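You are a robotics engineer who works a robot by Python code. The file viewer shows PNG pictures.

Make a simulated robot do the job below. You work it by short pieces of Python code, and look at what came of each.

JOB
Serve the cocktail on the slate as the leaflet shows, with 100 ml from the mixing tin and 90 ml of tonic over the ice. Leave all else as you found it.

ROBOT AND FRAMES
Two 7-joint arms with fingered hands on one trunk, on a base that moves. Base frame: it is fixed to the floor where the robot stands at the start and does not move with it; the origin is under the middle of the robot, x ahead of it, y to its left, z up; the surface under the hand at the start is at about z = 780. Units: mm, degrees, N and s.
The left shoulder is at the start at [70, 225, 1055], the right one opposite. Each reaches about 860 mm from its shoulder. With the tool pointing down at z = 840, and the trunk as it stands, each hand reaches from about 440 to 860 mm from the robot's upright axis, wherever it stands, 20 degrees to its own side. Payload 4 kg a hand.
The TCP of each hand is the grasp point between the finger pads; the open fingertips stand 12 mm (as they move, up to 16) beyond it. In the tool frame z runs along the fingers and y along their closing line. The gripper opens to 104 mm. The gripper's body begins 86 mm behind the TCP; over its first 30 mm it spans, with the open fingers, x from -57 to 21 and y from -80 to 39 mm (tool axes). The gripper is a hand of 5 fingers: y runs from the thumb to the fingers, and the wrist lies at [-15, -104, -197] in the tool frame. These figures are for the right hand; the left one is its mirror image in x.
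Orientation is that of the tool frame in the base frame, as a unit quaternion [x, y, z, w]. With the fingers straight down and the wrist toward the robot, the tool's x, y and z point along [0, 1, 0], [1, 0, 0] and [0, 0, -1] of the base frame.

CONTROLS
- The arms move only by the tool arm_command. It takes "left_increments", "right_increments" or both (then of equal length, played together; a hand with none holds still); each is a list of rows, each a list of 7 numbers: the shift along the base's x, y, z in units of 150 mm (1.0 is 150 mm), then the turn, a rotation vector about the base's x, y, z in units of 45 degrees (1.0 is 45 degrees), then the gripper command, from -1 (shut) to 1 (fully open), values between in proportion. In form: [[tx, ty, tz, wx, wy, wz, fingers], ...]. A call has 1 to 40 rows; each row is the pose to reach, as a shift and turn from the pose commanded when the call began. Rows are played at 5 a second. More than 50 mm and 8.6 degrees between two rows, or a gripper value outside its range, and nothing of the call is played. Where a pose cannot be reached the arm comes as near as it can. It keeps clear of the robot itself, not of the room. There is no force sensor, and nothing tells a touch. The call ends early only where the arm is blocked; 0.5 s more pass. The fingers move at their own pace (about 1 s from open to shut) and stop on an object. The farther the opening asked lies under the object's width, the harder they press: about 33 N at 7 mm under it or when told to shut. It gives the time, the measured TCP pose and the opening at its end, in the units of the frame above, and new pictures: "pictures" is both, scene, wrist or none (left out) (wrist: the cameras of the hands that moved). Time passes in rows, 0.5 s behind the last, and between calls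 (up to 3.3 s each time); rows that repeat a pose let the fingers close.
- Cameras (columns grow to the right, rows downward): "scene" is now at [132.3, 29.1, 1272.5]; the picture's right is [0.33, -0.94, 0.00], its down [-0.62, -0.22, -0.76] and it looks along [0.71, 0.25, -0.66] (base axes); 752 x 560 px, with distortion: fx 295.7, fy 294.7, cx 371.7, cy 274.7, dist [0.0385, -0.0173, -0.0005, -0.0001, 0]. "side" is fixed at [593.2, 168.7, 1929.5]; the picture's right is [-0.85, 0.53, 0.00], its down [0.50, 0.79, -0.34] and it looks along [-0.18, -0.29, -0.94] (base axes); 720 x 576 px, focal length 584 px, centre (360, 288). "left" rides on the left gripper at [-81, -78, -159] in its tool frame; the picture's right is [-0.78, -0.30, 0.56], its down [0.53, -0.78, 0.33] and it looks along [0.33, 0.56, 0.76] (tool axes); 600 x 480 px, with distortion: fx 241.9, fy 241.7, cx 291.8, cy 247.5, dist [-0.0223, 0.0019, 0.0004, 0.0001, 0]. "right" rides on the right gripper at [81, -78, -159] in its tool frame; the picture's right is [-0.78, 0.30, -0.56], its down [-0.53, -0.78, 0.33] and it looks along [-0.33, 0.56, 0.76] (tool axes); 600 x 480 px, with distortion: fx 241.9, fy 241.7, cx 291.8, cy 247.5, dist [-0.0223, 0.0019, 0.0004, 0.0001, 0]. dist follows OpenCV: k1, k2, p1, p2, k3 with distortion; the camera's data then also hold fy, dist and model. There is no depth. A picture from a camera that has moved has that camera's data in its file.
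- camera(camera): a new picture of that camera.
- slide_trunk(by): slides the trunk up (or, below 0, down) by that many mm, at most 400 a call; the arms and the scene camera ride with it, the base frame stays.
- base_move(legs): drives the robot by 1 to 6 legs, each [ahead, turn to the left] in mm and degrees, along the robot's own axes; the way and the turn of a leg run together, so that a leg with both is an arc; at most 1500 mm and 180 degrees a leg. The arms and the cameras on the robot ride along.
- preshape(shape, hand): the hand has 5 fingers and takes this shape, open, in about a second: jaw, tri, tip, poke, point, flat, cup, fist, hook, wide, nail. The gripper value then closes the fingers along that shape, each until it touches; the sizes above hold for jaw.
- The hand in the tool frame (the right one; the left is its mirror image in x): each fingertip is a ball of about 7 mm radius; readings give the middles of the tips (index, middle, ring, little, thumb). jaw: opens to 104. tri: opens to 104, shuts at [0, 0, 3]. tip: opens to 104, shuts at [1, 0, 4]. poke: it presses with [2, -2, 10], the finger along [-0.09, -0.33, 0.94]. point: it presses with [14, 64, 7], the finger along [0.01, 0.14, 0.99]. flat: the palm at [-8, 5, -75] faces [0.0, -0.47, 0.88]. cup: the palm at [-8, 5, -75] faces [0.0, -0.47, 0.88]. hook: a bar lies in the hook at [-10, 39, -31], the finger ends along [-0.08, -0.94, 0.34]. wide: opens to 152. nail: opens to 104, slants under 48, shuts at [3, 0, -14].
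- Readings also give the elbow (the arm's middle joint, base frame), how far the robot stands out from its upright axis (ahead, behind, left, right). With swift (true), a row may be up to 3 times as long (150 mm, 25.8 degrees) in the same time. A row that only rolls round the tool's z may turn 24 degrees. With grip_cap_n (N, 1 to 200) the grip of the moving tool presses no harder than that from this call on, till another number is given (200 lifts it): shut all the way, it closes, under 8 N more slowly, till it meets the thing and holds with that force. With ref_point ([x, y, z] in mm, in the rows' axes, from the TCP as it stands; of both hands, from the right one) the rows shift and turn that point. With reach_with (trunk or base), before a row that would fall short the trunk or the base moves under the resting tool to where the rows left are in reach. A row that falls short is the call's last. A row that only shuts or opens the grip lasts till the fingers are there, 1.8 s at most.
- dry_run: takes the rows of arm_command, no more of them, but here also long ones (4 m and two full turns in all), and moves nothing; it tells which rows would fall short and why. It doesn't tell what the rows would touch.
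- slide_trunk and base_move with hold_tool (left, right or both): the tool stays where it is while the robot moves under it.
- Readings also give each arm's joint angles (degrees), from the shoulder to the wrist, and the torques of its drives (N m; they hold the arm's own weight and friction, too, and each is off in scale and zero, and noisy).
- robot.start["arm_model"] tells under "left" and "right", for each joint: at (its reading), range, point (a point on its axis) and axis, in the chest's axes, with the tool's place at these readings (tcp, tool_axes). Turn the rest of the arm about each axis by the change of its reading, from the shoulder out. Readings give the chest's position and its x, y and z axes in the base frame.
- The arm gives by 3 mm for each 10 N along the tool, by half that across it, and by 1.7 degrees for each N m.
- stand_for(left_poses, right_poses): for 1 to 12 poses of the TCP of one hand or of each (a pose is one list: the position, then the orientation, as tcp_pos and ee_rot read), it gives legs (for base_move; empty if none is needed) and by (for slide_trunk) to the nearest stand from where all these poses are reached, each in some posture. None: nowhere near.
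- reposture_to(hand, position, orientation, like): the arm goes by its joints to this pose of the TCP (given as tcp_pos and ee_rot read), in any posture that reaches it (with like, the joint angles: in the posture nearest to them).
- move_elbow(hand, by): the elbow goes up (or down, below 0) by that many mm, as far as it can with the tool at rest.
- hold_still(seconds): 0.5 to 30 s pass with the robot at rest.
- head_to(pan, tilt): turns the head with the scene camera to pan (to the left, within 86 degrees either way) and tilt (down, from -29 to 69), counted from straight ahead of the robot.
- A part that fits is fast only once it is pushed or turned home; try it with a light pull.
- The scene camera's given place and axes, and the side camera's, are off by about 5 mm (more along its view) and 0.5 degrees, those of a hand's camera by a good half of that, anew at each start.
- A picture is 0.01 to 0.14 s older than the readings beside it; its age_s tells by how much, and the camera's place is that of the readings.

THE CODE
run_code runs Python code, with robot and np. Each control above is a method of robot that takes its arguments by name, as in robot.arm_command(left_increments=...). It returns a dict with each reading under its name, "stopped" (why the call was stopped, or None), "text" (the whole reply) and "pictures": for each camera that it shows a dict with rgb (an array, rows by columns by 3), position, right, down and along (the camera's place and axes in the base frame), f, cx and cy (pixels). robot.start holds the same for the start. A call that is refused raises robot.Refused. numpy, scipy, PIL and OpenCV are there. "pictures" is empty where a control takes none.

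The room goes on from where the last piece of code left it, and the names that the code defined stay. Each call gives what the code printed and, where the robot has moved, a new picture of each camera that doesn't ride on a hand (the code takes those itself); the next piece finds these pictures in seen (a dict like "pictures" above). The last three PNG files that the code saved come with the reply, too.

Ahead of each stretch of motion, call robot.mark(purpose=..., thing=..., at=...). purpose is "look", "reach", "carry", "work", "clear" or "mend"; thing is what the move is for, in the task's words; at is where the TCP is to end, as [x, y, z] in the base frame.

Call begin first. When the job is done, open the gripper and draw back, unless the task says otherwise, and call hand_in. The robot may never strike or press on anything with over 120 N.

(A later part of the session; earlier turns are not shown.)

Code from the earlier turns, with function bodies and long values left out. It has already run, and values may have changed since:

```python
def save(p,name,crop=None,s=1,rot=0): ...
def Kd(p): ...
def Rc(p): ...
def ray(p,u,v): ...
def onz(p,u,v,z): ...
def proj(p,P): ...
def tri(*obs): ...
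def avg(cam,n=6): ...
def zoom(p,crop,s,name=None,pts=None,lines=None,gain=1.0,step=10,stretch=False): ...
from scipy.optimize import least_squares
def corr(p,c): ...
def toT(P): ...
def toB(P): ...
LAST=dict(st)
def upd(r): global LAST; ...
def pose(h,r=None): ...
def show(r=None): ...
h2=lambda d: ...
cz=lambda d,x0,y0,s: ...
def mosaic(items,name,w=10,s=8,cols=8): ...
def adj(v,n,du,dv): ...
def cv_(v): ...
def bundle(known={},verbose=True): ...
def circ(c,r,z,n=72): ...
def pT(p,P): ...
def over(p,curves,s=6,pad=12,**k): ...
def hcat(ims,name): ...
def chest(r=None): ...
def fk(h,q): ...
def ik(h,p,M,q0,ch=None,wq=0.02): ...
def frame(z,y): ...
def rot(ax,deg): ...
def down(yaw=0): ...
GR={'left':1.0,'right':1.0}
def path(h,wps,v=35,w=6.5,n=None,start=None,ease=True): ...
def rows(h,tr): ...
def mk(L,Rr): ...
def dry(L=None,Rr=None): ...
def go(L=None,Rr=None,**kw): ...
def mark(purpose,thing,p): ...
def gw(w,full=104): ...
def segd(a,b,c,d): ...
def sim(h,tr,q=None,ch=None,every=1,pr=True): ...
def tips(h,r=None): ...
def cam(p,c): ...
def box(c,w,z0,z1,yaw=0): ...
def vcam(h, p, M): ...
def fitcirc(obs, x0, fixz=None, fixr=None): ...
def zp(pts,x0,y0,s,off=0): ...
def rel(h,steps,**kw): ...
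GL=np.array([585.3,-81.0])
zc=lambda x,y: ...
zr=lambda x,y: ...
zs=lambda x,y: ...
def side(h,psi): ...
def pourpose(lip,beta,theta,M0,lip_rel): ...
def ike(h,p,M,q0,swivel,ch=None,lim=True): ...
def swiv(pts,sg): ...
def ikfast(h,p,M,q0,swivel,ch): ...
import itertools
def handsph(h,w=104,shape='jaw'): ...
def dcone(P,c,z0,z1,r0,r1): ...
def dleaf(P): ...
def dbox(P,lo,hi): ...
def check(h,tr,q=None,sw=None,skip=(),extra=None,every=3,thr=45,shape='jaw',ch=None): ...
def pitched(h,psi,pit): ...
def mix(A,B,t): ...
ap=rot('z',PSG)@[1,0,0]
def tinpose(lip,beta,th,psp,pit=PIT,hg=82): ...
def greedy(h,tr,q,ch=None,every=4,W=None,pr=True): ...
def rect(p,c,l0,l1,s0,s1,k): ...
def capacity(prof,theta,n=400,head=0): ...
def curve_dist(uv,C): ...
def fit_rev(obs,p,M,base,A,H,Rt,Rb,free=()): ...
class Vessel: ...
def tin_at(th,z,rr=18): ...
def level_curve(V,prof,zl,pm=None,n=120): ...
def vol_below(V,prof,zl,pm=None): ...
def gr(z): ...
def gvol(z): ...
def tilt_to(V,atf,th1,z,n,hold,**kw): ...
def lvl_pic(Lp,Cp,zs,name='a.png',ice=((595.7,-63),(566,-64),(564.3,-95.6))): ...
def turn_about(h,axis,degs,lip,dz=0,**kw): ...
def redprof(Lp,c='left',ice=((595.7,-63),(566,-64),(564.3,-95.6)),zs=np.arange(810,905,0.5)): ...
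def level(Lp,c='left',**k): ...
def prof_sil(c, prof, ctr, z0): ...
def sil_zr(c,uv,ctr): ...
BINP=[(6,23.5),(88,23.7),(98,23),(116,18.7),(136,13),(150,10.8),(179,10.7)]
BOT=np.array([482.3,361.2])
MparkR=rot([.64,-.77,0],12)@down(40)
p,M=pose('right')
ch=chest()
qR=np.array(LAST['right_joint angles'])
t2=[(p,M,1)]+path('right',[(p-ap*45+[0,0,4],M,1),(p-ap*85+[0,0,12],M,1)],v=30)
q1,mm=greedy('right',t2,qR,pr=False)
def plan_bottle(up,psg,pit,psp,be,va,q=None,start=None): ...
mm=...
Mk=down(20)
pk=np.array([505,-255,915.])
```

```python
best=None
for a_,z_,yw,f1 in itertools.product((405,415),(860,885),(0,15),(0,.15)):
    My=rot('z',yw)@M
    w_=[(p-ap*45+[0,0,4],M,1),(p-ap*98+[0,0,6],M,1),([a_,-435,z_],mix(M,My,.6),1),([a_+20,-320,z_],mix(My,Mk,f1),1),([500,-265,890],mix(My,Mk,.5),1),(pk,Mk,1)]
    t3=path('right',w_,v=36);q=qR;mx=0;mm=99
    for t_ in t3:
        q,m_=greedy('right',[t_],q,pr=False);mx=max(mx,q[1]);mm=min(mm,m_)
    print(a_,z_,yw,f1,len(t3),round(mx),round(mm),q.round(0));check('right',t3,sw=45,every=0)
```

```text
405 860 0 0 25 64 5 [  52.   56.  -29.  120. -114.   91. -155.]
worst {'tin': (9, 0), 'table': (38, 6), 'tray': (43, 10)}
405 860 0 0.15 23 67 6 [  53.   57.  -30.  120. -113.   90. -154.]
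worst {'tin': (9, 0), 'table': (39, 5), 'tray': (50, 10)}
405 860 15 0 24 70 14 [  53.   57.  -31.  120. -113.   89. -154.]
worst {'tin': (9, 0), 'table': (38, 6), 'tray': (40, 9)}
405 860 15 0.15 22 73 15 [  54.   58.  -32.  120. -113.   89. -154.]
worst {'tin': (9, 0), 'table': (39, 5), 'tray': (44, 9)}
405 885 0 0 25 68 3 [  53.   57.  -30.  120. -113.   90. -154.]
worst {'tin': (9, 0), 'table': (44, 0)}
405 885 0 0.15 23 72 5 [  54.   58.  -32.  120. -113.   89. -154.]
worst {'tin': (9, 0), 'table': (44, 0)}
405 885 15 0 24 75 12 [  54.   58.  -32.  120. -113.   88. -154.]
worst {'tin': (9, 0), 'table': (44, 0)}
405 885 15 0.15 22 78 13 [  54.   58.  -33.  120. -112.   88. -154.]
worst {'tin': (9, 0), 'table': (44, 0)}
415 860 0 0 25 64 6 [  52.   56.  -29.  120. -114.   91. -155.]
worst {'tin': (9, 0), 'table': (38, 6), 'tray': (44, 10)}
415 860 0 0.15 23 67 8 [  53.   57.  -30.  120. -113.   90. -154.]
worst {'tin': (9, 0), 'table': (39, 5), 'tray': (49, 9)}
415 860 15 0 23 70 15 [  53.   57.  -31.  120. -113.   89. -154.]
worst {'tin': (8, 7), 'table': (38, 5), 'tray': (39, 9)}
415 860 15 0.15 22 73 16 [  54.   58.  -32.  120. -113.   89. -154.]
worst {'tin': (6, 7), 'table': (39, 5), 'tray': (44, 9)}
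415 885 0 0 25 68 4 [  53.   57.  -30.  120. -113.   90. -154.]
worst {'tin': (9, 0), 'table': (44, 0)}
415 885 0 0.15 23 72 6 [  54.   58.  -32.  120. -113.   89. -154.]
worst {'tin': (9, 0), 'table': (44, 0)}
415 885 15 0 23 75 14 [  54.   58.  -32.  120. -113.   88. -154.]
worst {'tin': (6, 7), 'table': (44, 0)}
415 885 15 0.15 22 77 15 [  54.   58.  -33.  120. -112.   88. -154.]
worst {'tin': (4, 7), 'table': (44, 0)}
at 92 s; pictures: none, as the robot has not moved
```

```python
PSGB=-60;Mb=pitched('left',PSGB,15);apb=rot('z',PSGB)@[1,0,0];pb=np.array([*BOT,852.])+apb*1
mark('reach','tonic',pb)
r=upd(robot.preshape(shape='jaw',hand='left'));GR['left']=1.0
p,M=pose('right');My=rot('z',10)@M;sh=M[:,1]*3
t3=[(p,M,1),(p+sh*.5,M,1)]+path('right',[(p-ap*45+[0,0,4]+sh,M,1),(p-ap*98+[0,0,6],M,1),([400,-435,865],mix(M,My,.6),1),([422,-320,865],My,1),([500,-265,890],mix(My,Mk,.5),1),(pk,Mk,1)],v=36)
pl,Ml=pose('left')
tl=path('left',[([490,200,985],mix(Ml,Mb,.35),1),([470,320,1030],mix(Ml,Mb,.7),1),(np.r_[BOT-apb[:2]*45,1000],mix(Ml,Mb,.95),1),(pb-apb*38+[0,0,55],Mb,1),(pb,Mb,1)],v=34,n=len(t3))
print(greedy('left',tl,LAST['left_joint angles'],every=4)[1]);check('left',tl,sw=50,every=0)
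print(greedy('right',t3,LAST['right_joint angles'],every=4)[1]);check('right',t3,sw=50,every=0)
txt=robot.dry_run(**mk(tl,t3))['text'];print(txt)
```

```text
0 [ 54.  42. -44. 123.  56. -74.  24.] sw 58 mg 21 el [282. 437. 909.]
4 [ 48.  55. -28. 126.  69. -69.  33.] sw 57 mg 18 el [230. 488. 929.]
8 [ 31.  71.  -8. 126.  85. -55.  41.] sw 63 mg 18 el [144. 535. 962.]
12 [  2.  66.  29. 124.  92. -58.  45.] sw 53 mg 20 el [ 92. 529. 921.]
16 [ -7.  52.  45. 118.  94. -64.  48.] sw 40 mg 26 el [ 62. 495. 858.]
20 [-13.  39.  44. 118.  89. -59.  47.] sw 37 mg 26 el [ 29. 443. 803.]
24 [-14.  29.  34. 116.  84. -52.  38.] sw 35 mg 28 el [ 20. 397. 770.]
25 [-13.  29.  34. 116.  83. -52.  38.] sw 35 mg 28 el [ 21. 394. 769.]
17.364872962660044
worst {'bottle': (24, 23), 'table': (26, 25)}
0 [ -17.   47.   27.  112. -110.   34. -120.] sw 54 mg 32 el [  24. -474.  835.]
4 [ -26.   47.   39.  109.  -93.   37. -136.] sw 55 mg 35 el [ -10. -474.  846.]
8 [ -37.   34.   50.  122.  -84.   45. -146.] sw 55 mg 22 el [ -80. -423.  830.]
12 [ -30.   41.   33.  134. -109.   41. -126.] sw 55 mg 10 el [ -37. -451.  832.]
16 [  -4.   65.    9.  127. -113.   48. -124.] sw 66 mg 17 el [  81. -526.  912.]
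20 [  32.   66.  -17.  123. -110.   68. -139.] sw 64 mg 21 el [ 161. -524.  939.]
24 [  52.   58.  -30.  120. -113.   88. -153.] sw 59 mg 19 el [ 227. -498.  948.]
25 [  53.   57.  -31.  120. -113.   89. -154.] sw 59 mg 18 el [ 231. -497.  949.]
10.344970718836862
worst {'tin': (9, 0), 'table': (43, 8), 'tray': (46, 12)}
every row is in reach
left fingertips at the last pose, as now bent (base frame): [[634.0, 173.0, 858.0], [637.0, 178.0, 842.0], [630.0, 183.0, 826.0], [624.0, 203.0, 815.0], [521.0, 157.0, 853.0]]
right fingertips at the last pose, as now bent (base frame): [[429.0, -409.0, 910.0], [430.0, -425.0, 911.0], [430.0, -442.0, 914.0], [425.0, -458.0, 926.0], [347.0, -413.0, 911.0]]
at 93 s; pictures: scene, side
```

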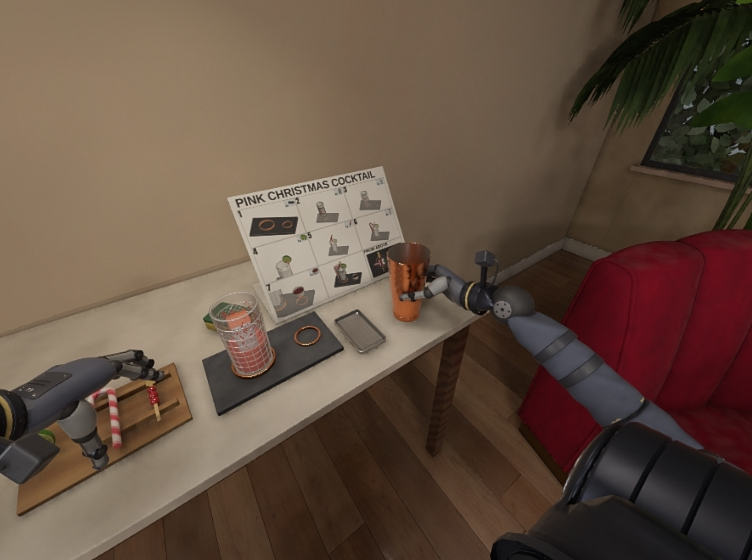

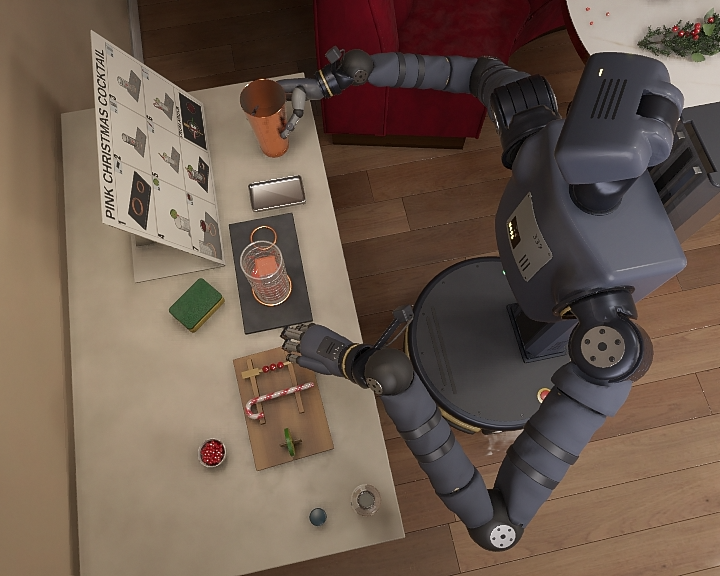

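```python
mark('clear','mixing tin',pk)
r=rel('right',[(0,0,0,1)])
p,M=pose('right')
t3=path('right',[(p-ap*45+[0,0,4]+sh,M,1),(p-ap*98+[0,0,6],M,1),([400,-435,865],mix(M,My,.6),1),([422,-320,865],My,1),([500,-265,890],mix(My,Mk,.5),1),(pk,Mk,1)],v=36)
tl=path('left',[([490,200,985],mix(Ml,Mb,.35),1),([470,320,1030],mix(Ml,Mb,.7),1),(np.r_[BOT-apb[:2]*45,1000],mix(Ml,Mb,.95),1),(pb-apb*38+[0,0,55],Mb,1),(pb,Mb,1)],v=34,n=len(t3))
mark('reach','tonic',pb)
r=go(tl,t3)
print(r['left_fingertips'])
L23=avg('left',3);R23=avg('right',3);S23=avg('side',2);C23=avg('scene',2)
BOTP=[(0,26.7),(90,26.7),(116,21.7),(136,16),(152,13.4),(179,13.5)]
c=cam(L23,'left');cs=prof_sil(c,BOTP,BOT,779)+[circ(BOT,13,958),circ(BOT,26.7,779)]
zoom(L23,(200,130,520,420),3.5,'a.png',lines=[pT(c,x) for x in cs],pts=pT(c,tips('left')),step=50)
zoom(R23,(120,20,300,220),5,'b.png')
print(level(R23,'right',ice=((566,-64),(564.3,-95.6),(596.3,-95.1))),level(C23,'scene'))
```

```text
t 94.9 base [0.8, -0.6, -20.3] chest [0.4, -0.3, 1047.9]
left [513.5  89.1 883. ] z [0.17, -0.13, -0.98] y [0.75, -0.63, 0.21] w 102.4 jaw q [53.9, 41.5, -44.8, 122.2, 55.2, -74.5, 23.5] el [285.6 433.1 908.4]
right [ 529.  -420.8  864.2] z [0.63, 0.7, -0.34] y [0.74, -0.67, 0.01] w 100.0 jaw q [-16.9, 47.2, 26.9, 112.0, -110.4, 34.1, -119.8] el [  26.1 -472.7  836.7]
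left err [1.2 0.3 0.1] [-0.2 -0.2  0.1]
right err [ 0.4 -1.8 -0.3] [ 0.2  0.1 -0.1]
t 100.2 base [0.8, -0.6, -20.3] chest [0.5, -0.1, 1048.3]
left [484.  360.6 852.1] z [0.48, -0.84, -0.25] y [0.87, 0.5, 0.0] w 102.4 jaw q [-13.3, 29.4, 33.1, 115.7, 83.2, -51.0, 38.0] el [ 19.1 394.7 770.3]
right [ 505.4 -256.8  914.7] z [-0.0, 0.0, -1.0] y [0.94, 0.34, -0.0] w 99.1 jaw q [52.9, 57.5, -31.0, 119.6, -112.9, 88.8, -154.2] el [ 228.9 -496.9  951.9]
[[-5.5, 55.1, 3.6], [11.4, 59.9, 4.3], [27.2, 58.6, -0.4], [41.9, 56.1, -17.6], [0.0, -60.3, 2.1]]
[np.float64(847.0), np.float64(846.0)] [np.float64(838.5), np.float64(847.0)]
at 100 s; pictures: scene, side, a.png, b.png
```

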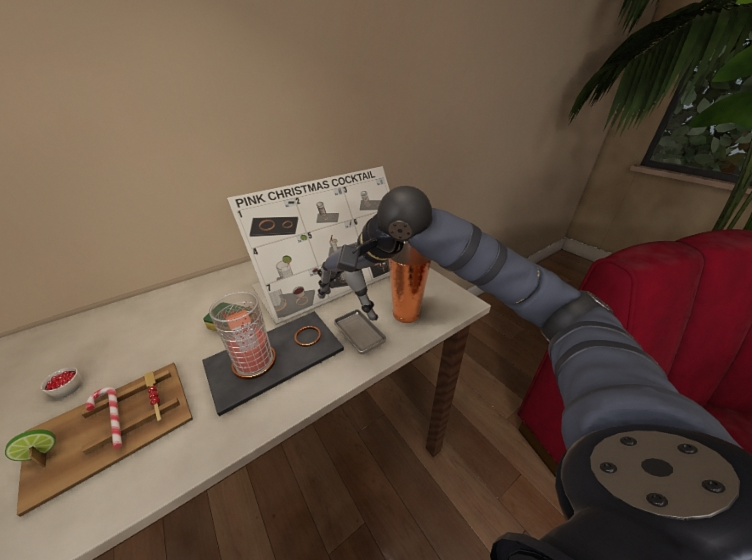

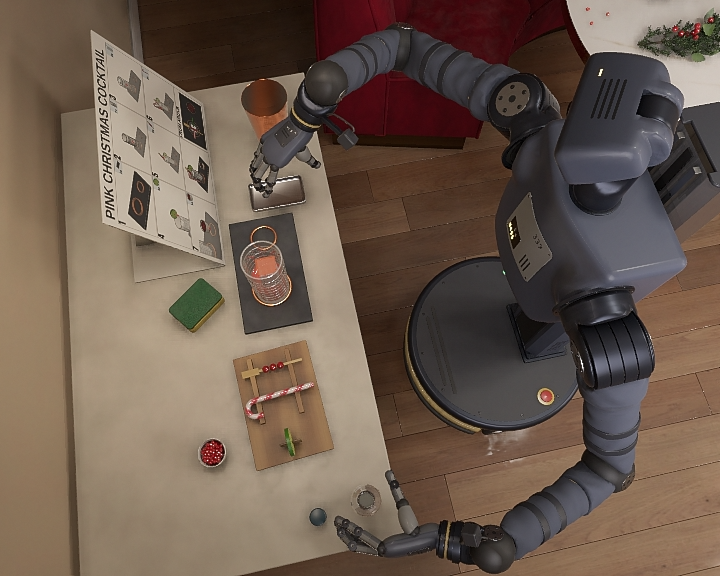

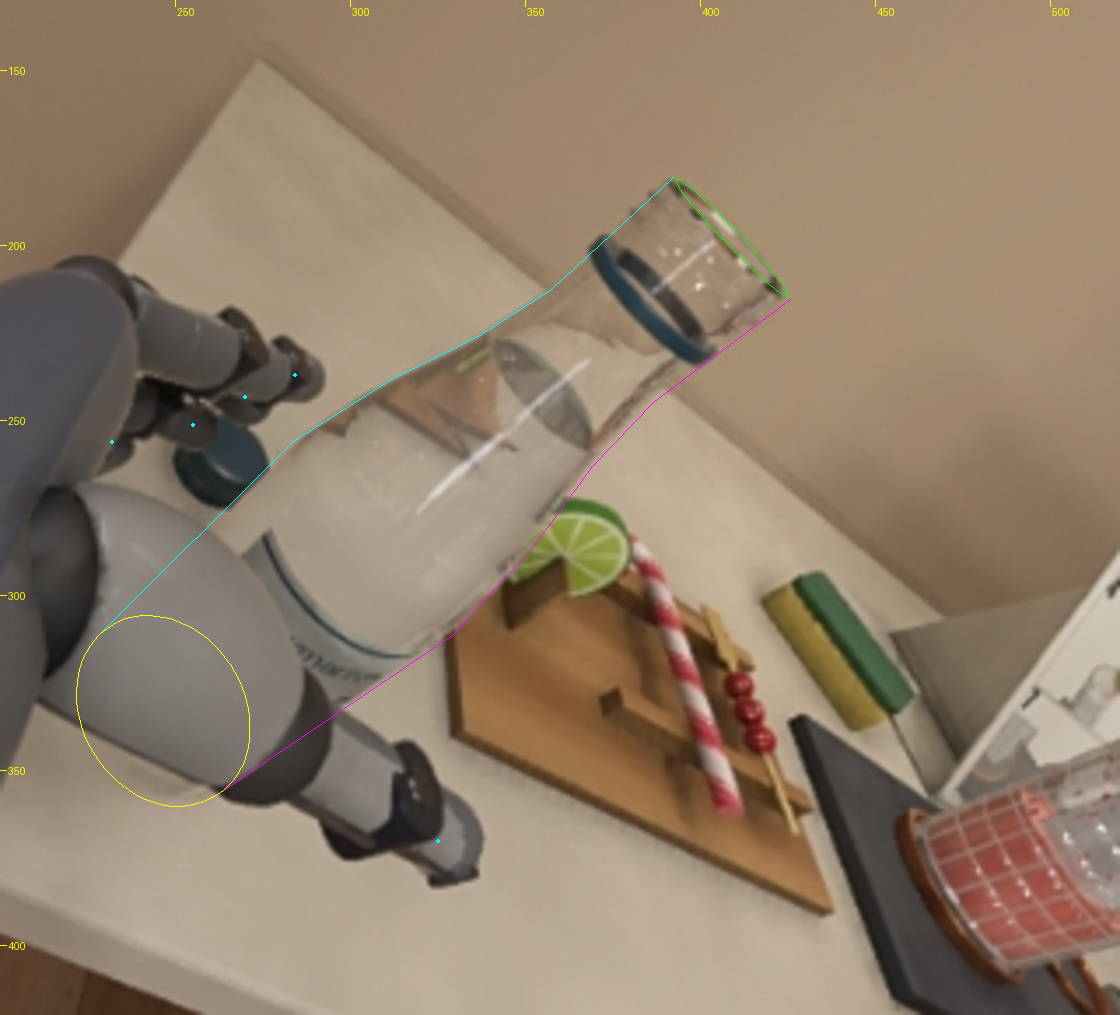

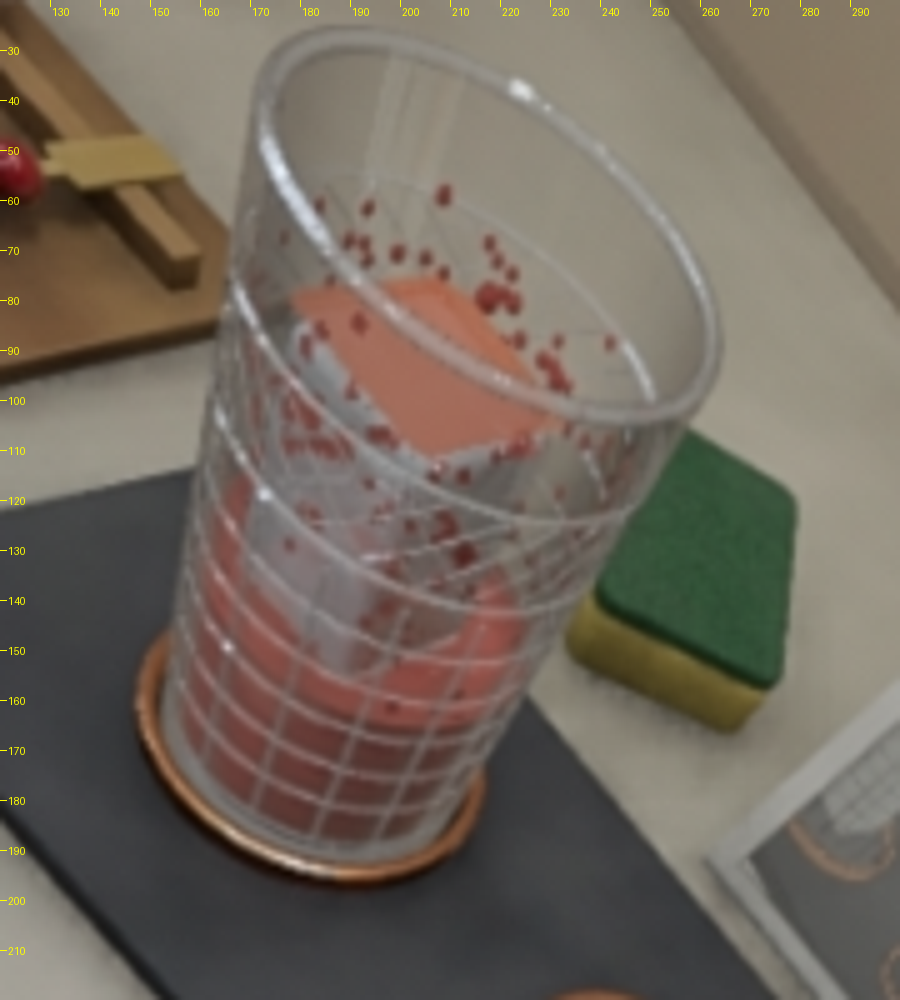

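```python
mark('carry','tonic',[580,30,975])
r=rel('left',[(-2,-1.2,0,gw(75)),(-3.5,-2,0,gw(60))]+[(-3.5,-2,0,-1)]*3+[(-3.5,-2,3,-1),(-2.5,-3,12,-1),(0,-5,25,-1)],grip_cap_n=200)
print(r['left_fingertips'])
L24=avg('left',3);S24=avg('side',2)
p,M=pose('left')
VB=Vessel('left',Mb.T@(np.array([*BOT,779])-(np.array([480.5,358.6,852.1]))),Mb.T,179,12,Mb,PSGB)
def vcurves(V,c,prof):
    p,M=pose(V.h);W=M@V.A;b=p+M@V.base;o=W.T@(toT(c['position'])-b);v=-o[:2];D=np.linalg.norm(v);v/=D;n=np.array([-v[1],v[0]]);out=[]
    for s_ in(1,-1): out.append(np.array([[*(s_*n*r_*np.sqrt(max(0,1-(r_/D)**2))-v*r_*r_/D),z] for z,r_ in prof])@W.T+b)
    return out+[circ([0,0],prof[-1][1],prof[-1][0])@W.T+b,circ([0,0],prof[0][1],0)@W.T+b]
c=cam(L24,'left')
hcat([zoom(L24,(200,150,460,400),4,lines=[pT(c,x) for x in vcurves(VB,c,BOTP)],pts=pT(c,tips('left')),step=50),zoom(S24,(330,465,410,545),8,lines=[pT(cam(S24,'side'),x) for x in vcurves(VB,cam(S24,'side'),BOTP)[2:]])],'a.png')
```

```text
t 103.7 base [0.8, -0.6, -20.3] chest [0.9, -0.0, 1048.2]
left [484.7 355.2 878.1] z [0.48, -0.84, -0.26] y [0.87, 0.5, -0.0] w 39.3 jaw q [-12.8, 31.4, 33.9, 118.8, 81.2, -52.0, 43.9] el [ 25.9 405.  775.8]
right [ 505.8 -256.5  914.6] z [-0.0, 0.0, -1.0] y [0.94, 0.34, -0.0] w 99.1 jaw q [52.8, 57.5, -30.9, 119.6, -112.9, 88.7, -154.2] el [ 228.9 -496.9  951.9]
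[[-6.5, 31.0, 3.9], [12.0, 32.3, 3.4], [27.2, 30.8, -0.4], [42.7, 39.2, -12.5], [-1.2, -24.6, 3.4]]
at 104 s; pictures: scene, side, a.png
```

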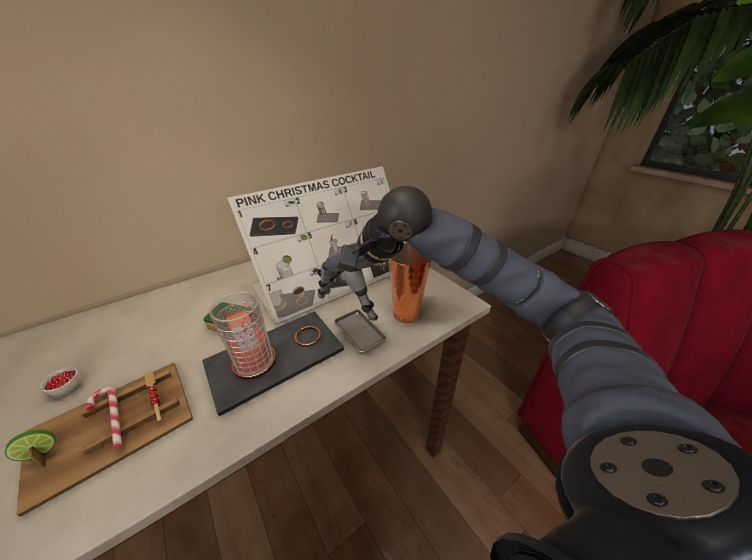

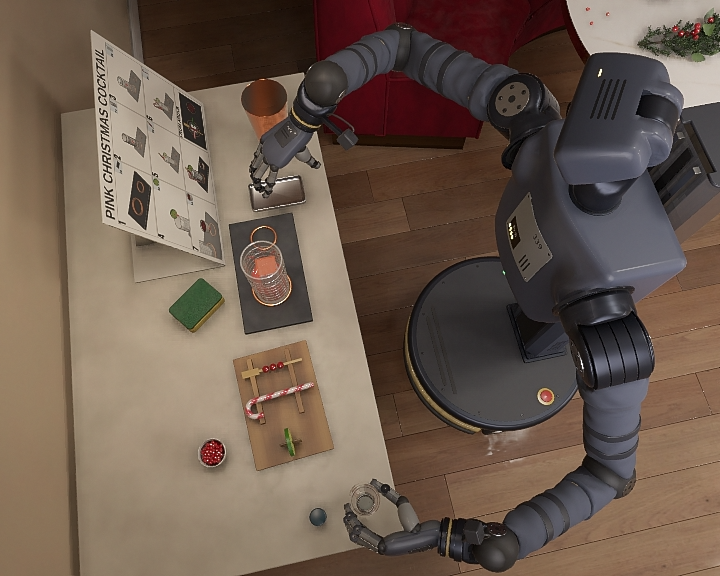

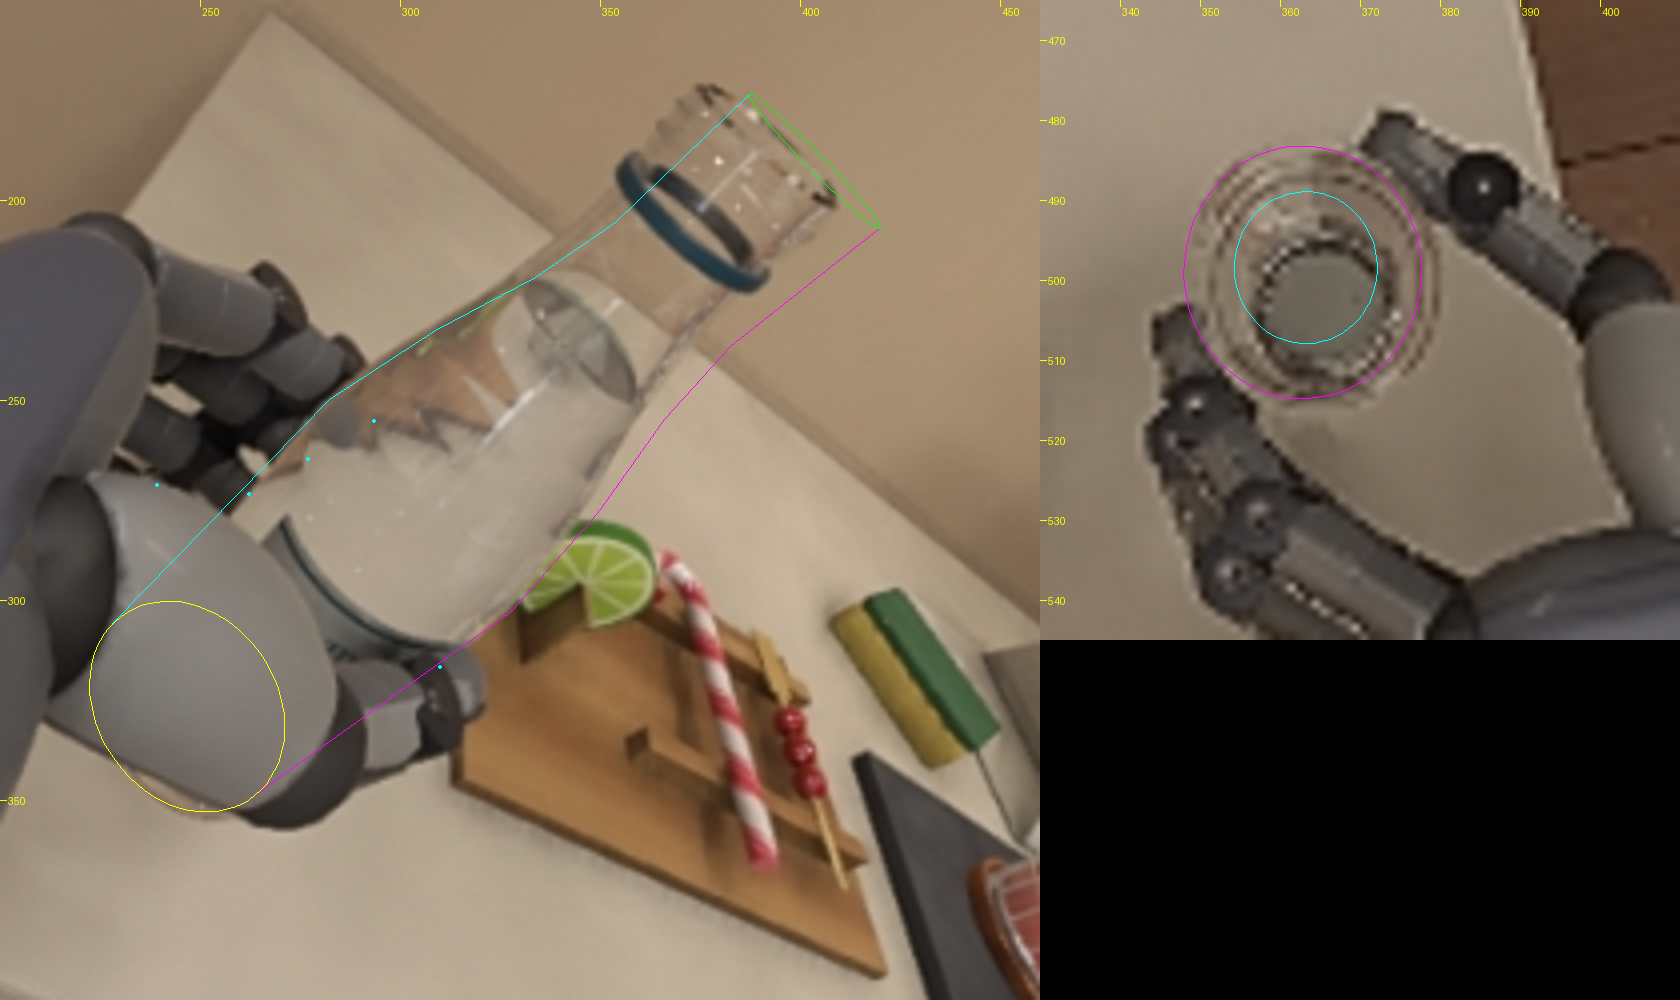

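```python
X,e=tri((cam(L24,'left'),392,187),(cam(S24,'side'),365.6,503.75));p,M=pose('left');mo=M.T@(toT(X)-p);print(toT(X),e,mo,'was',VB.base+VB.A@[0,0,179])
def vessel_from(h,mouth,other,H,Rt,Mg_,psg):
    z=mouth-other;z/=np.linalg.norm(z);x=np.cross([0,1,0],z);x/=np.linalg.norm(x);A=np.c_[x,np.cross(z,x),z]
    return Vessel(h,mouth-z*H,A,H,Rt,Mg_,psg)
VB=vessel_from('left',mo,VB.base+VB.A@[0,0,60]+[0,.3,0],179,12,Mb,PSGB);print(VB.A[:,2]*100,VB.state())
c=cam(L24,'left');zoom(L24,(200,150,460,400),3,'b.png',lines=[pT(c,x) for x in vcurves(VB,c,BOTP)],step=50)
BE,PSB=-95,-47;db=rot('z',BE)@[1,0,0]
def bat(th,z,rr=14): return VB.at(np.r_[GL-db[:2]*rr,z],BE,th,PSB)
def bpts(V):
    P=np.vstack([circ([0,0],np.interp(z,*zip(*BOTP))+(1.5 if z>158 else 0),z,24) for z in np.linspace(0,179,50)])@V.A.T+V.base;return P,np.zeros(len(P))
tp=path('left',[(*VB.at([520,310,1035],BE,3,-60),-1),(*VB.at([565,200,1062],BE,8,-57),-1),(*bat(30,1022,70),-1),(*bat(45,985,28),-1),(*bat(55,974,18),-1)],v=26,w=4.5)
tq=path('left',[(*bat(70,960),-1),(*bat(90,953),-1)],start=tp[-1][:2],v=26,w=4.5)
print(greedy('left',tp+tq,LAST['left_joint angles'],every=5)[1]);check('left',tp+tq,sw=30,every=0,skip=('bottle',),extra=bpts(VB))
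txt=robot.dry_run(**mk(tp+tq,None))['text'];print(txt)
```

```text
[484.5 366.  981.2] [0.3 0.3] [-97.2   5.  -35.6] was [-101.9    2.9  -28.7]
[-94.6   1.6 -32.3] (np.float64(4.1131628871456565), np.float64(105.52471013716463), array([481.3, 377.5, 980.4]))
0 [-12.  32.  33. 119.  80. -52.  46.] sw 36 mg 25 el [ 30. 411. 777.]
5 [  9.  40.  14. 126.  53. -59.  72.] sw 36 mg 18 el [127. 442. 805.]
10 [ 27.  27. -15. 129.  16. -73.  84.] sw 30 mg 15 el [223. 369. 792.]
15 [ 36.  11. -40. 121. -18. -83.  84.] sw 30 mg 23 el [273. 277. 792.]
20 [ 41.  11. -50. 117. -25. -88.  73.] sw 37 mg 27 el [295. 274. 810.]
25 [ 46.  12. -55. 116. -26. -91.  64.] sw 43 mg 24 el [312. 279. 829.]
30 [ 54.  12. -61. 115. -27. -96.  48.] sw 51 mg 19 el [340. 279. 864.]
31 [ 54.  12. -61. 115. -27. -96.  47.] sw 51 mg 19 el [341. 279. 866.]
14.692699044684645
worst {'glass': (6, 26), 'table': (25, 0), 'lime': (25, 5)}
every row is in reach
left fingertips at the last pose, as now bent (base frame): [[590.0, -188.0, 980.0], [594.0, -172.0, 985.0], [593.0, -157.0, 990.0], [592.0, -144.0, 1008.0], [556.0, -167.0, 941.0]]
at 104 s; pictures: scene, side, b.png
```

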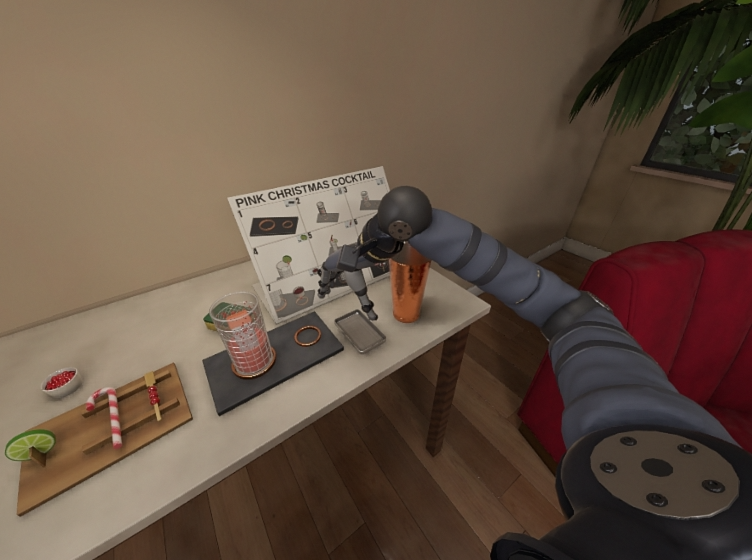

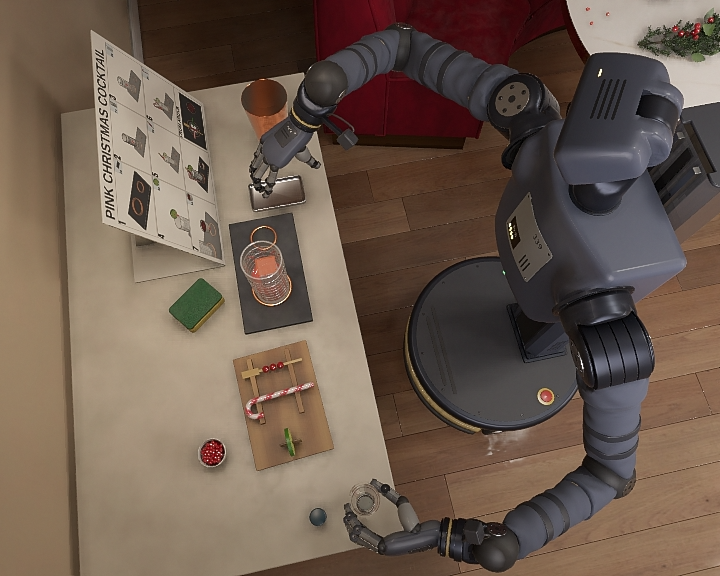

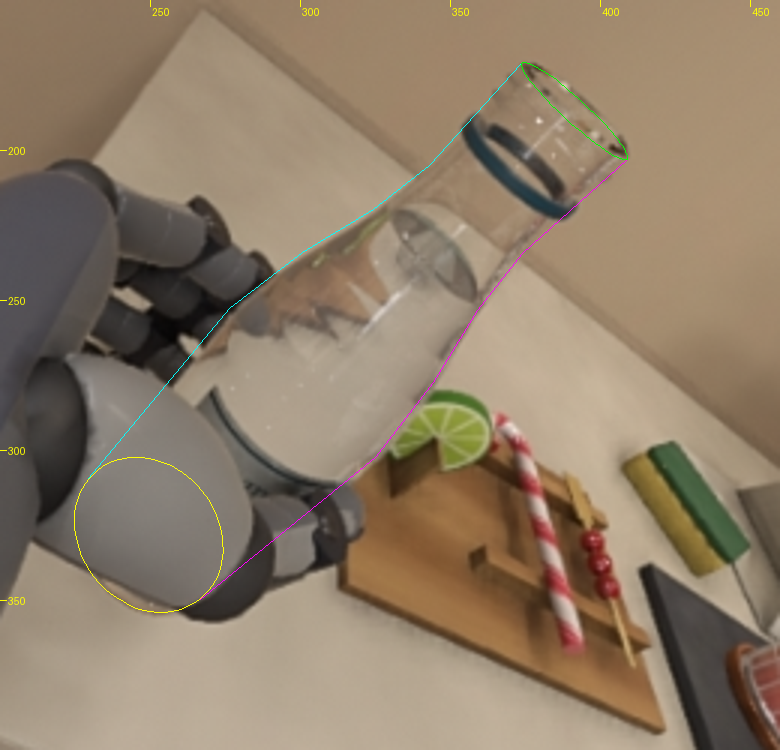

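```python
mark('carry','tonic',tp[-1][0])
r=go(tp,None);print(VB.state(),r['left_fingertips'])
L25=avg('left',2);R25=avg('right',2);S25=avg('side',2);C25=avg('scene',2)
def bpic(Lp,Rp,Cp,Sp,V):
    ims=[]
    for P_,cn,crop,s_ in((Lp,'left',(200,130,500,400),3),(Cp,'scene',(140,235,290,390),5.5)):
        c=cam(P_,cn);ims.append(zoom(P_,crop,s_,lines=[pT(c,x) for x in vcurves(V,c,BOTP)],step=50))
    hcat(ims,'a.png');ims=[]
    for P_,cn,crop,s_ in((Rp,'right',(90,0,290,210),4.3),(Sp,'side',(215,225,335,355),7)):
        c=cam(P_,cn);ims.append(zoom(P_,crop,s_,lines=[pT(c,x) for x in vcurves(V,c,BOTP)],step=50))
    hcat(ims,'b.png')
bpic(L25,R25,C25,S25,VB)
```

```text
left err [-1.8 -1.1 -0.5] [-0.2 -0.  -0.3]
t 108.3 base [0.8, -0.6, -20.3] chest [0.8, -0.4, 1048.3]
left [592.3  25.  920.6] z [0.69, -0.16, -0.7] y [0.7, 0.35, 0.62] w 36.7 jaw q [42.9, 12.6, -52.2, 117.1, -23.9, -88.7, 74.7] el [299.  281.  818.6]
right [ 505.5 -256.6  914.8] z [-0.0, 0.0, -1.0] y [0.94, 0.34, -0.0] w 99.1 jaw q [52.9, 57.5, -30.9, 119.7, -112.9, 88.8, -154.1] el [ 228.9 -496.9  951.9]
(np.float64(54.775696935695095), np.float64(-95.37583442041766), array([584.5, -63.9, 973.8])) [[-6.8, 28.4, 4.0], [11.0, 30.9, 3.8], [26.8, 30.2, -0.3], [42.9, 37.7, -12.8], [-2.8, -25.9, 2.8]]
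at 109 s; pictures: scene, side, a.png, b.png
```

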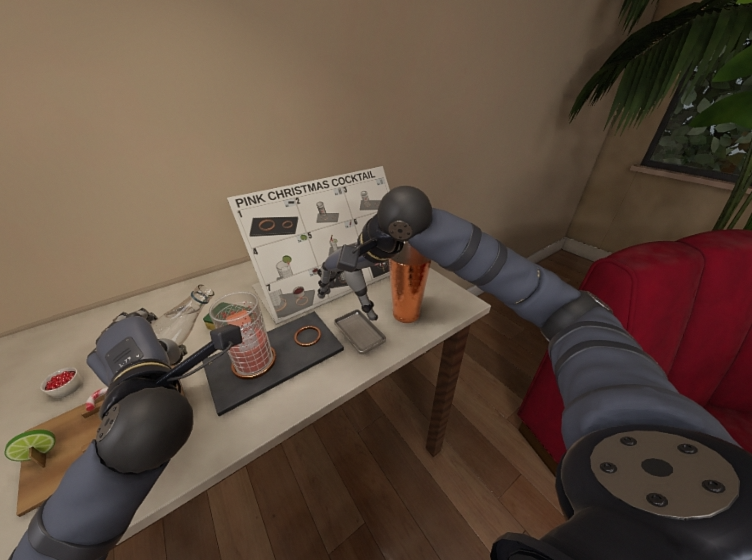

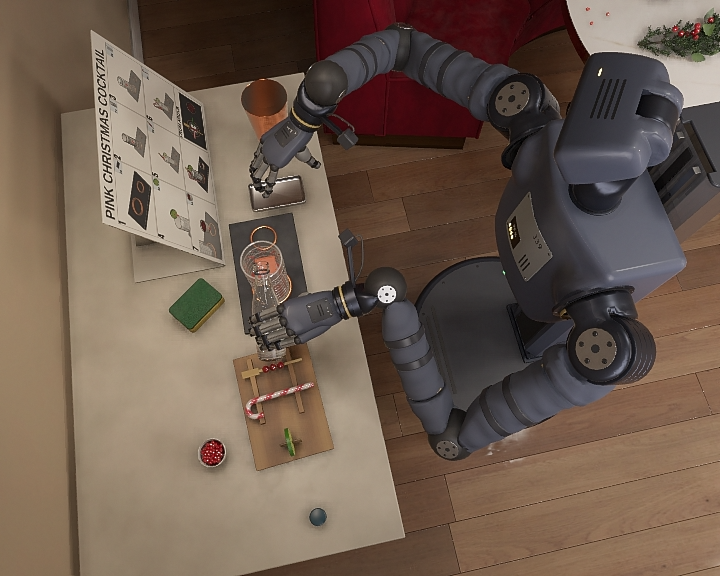

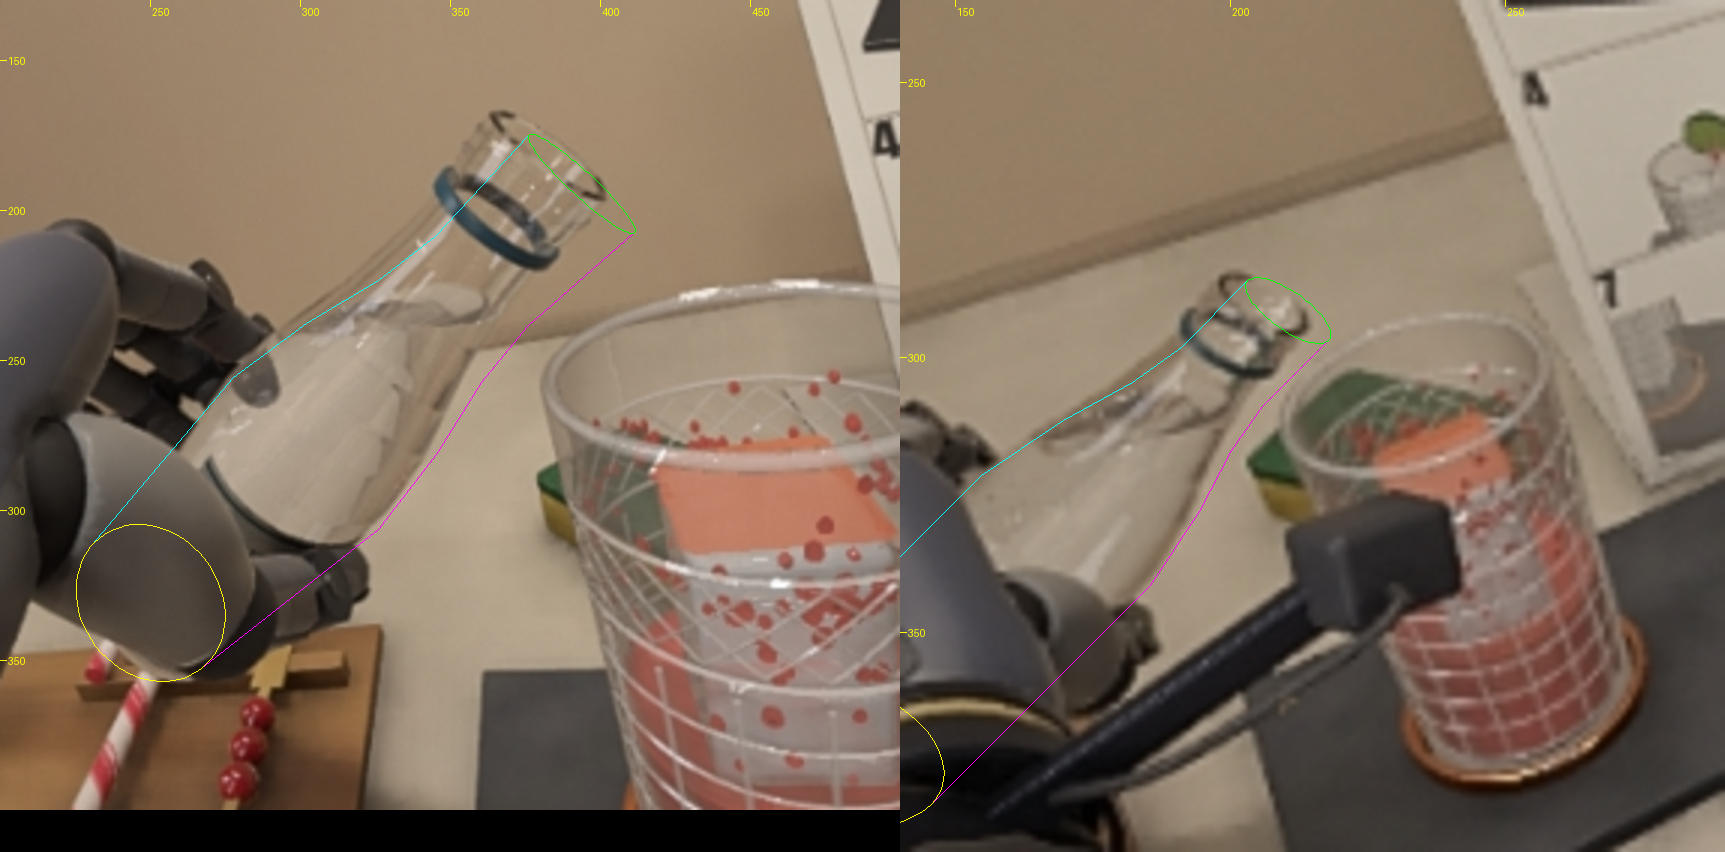

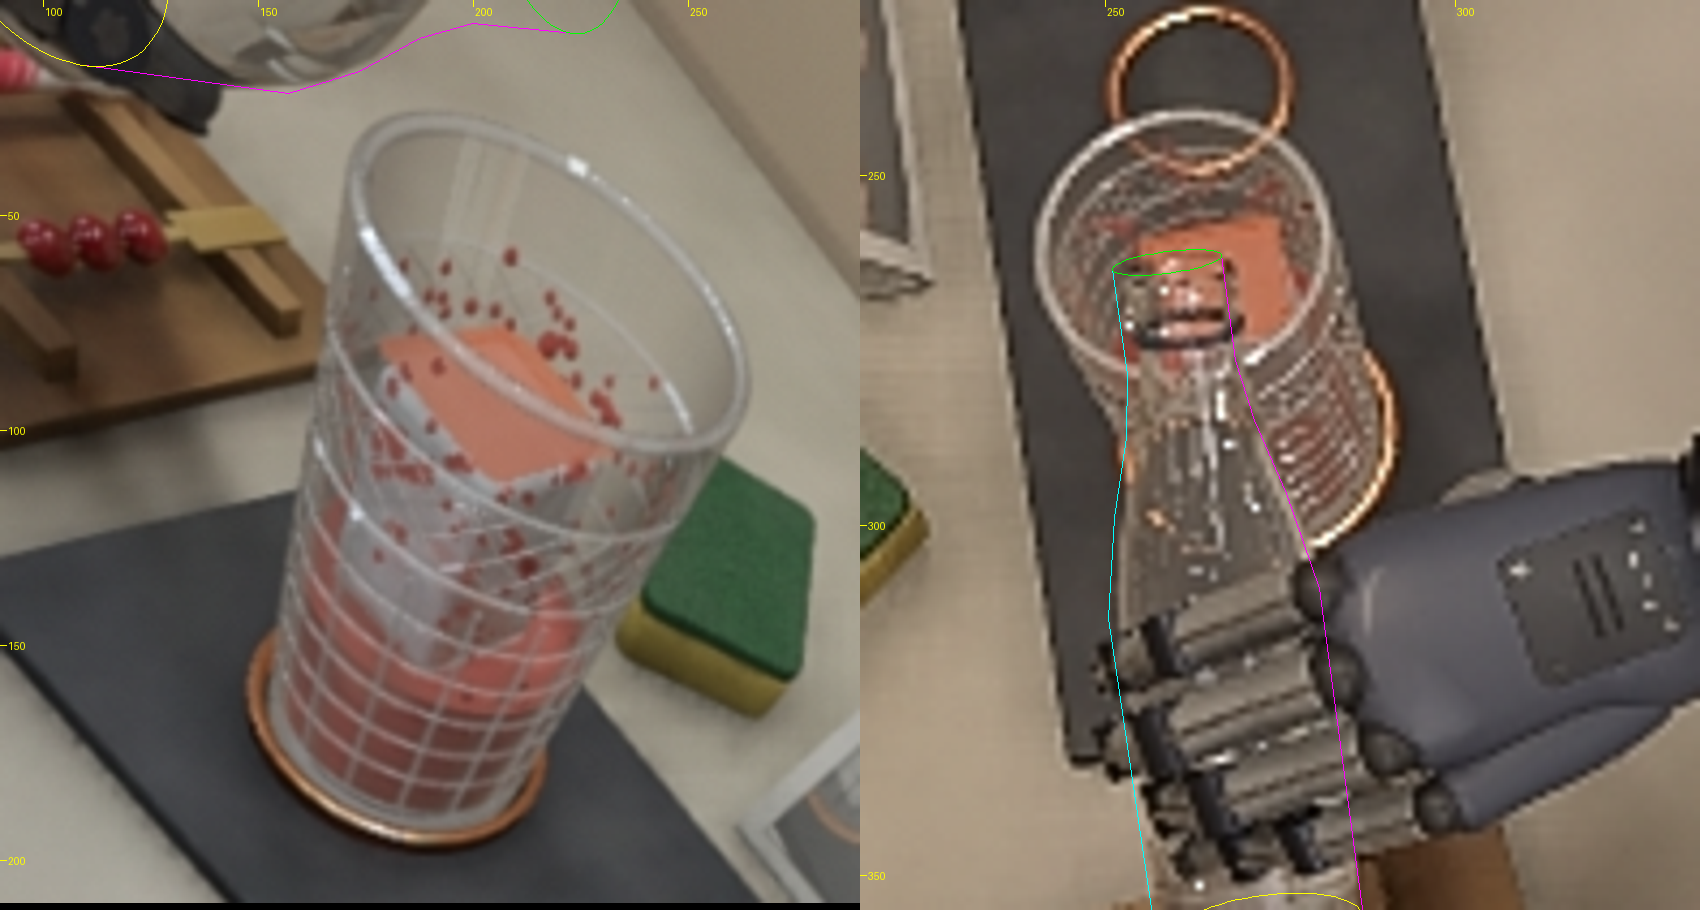

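```python
def fit_bottle(V,mouth_obs,sil_obs,ring_obs=()):
    p,M=pose(V.h);m0=V.base+V.A@[0,0,179];o0=V.base+V.A@[0,0,60]
    def mdl(x): return vessel_from(V.h,m0+x[:3],o0+V.A@[x[3],x[4],0],179,12,Mb,PSGB)
    def f(x):
        W=mdl(x);res=[]
        for c,u,v in mouth_obs: res.append(pT(c,p+M@(W.base+W.A@[0,0,179]))[0]-[u,v])
        for c,u,v in ring_obs: res.append(pT(c,p+M@(W.base+W.A@[0,0,161+x[5]]))[0]-[u,v])
        for c,pts in sil_obs:
            cs=vcurves(W,c,BOTP);res.append(np.minimum(*[curve_dist(np.array(pts),pT(c,k)) for k in cs[:2]]))
        return np.r_[np.concatenate(res),x[3:5]*0.3,x[5]*.3]
    s=least_squares(f,np.full(6,0.1));print('rms',np.sqrt(np.mean(s.fun**2)).round(2),s.x);return mdl(s.x)
cL,cC,cS,cR=cam(L25,'left'),cam(C25,'scene'),cam(S25,'side'),cam(R25,'right')
VB=fit_bottle(VB,[(cL,382.7,181.7),(cC,205.8,290.1),(cS,260,263.5)],[(cL,zp([(190,428),(290,318),(380,510),(440,410)],200,130,3)),(cC,zp([(1000,460),(1150,578),(1190,515)],140,235,5.5,900)),(cS,zp([(1118,560),(1150,880),(1312,560),(1357,880)],215,225,7,860))],[(cL,365.7,203.3),(cC,200,297.4),(cS,261.9,271.9)])
print(VB.A[:,2]*100,VB.state())
bpic(L25,R25,C25,S25,VB)
print([(t,round(capacity(BINP,t,head=2.5))) for t in np.arange(72,92,1)])
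print([(z,round(gvol(z)-gvol(847.5))) for z in range(850,890,2)])
```

```text
rms 0.54 [ 2.6  4.  -7.6 -0.7 -0.2  2.8]
[-92.3   5.1 -38. ] (np.float64(50.93589422611808), np.float64(-96.9965662535117), array([581.4, -59.4, 981.1]))
[(np.int64(72), 204), (np.int64(73), 201), (np.int64(74), 199), (np.int64(75), 195), (np.int64(76), 191), (np.int64(77), 186), (np.int64(78), 181), (np.int64(79), 174), (np.int64(80), 165), (np.int64(81), 156), (np.int64(82), 146), (np.int64(83), 135), (np.int64(84), 124), (np.int64(85), 112), (np.int64(86), 101), (np.int64(87), 89), (np.int64(88), 78), (np.int64(89), 67), (np.int64(90), 56), (np.int64(91), 46)]
[(850, 6), (852, 11), (854, 16), (856, 22), (858, 27), (860, 32), (862, 37), (864, 42), (866, 48), (868, 53), (870, 58), (872, 63), (874, 69), (876, 74), (878, 80), (880, 85), (882, 90), (884, 96), (886, 101), (888, 107)]
at 109 s; pictures: a.png, b.png
```

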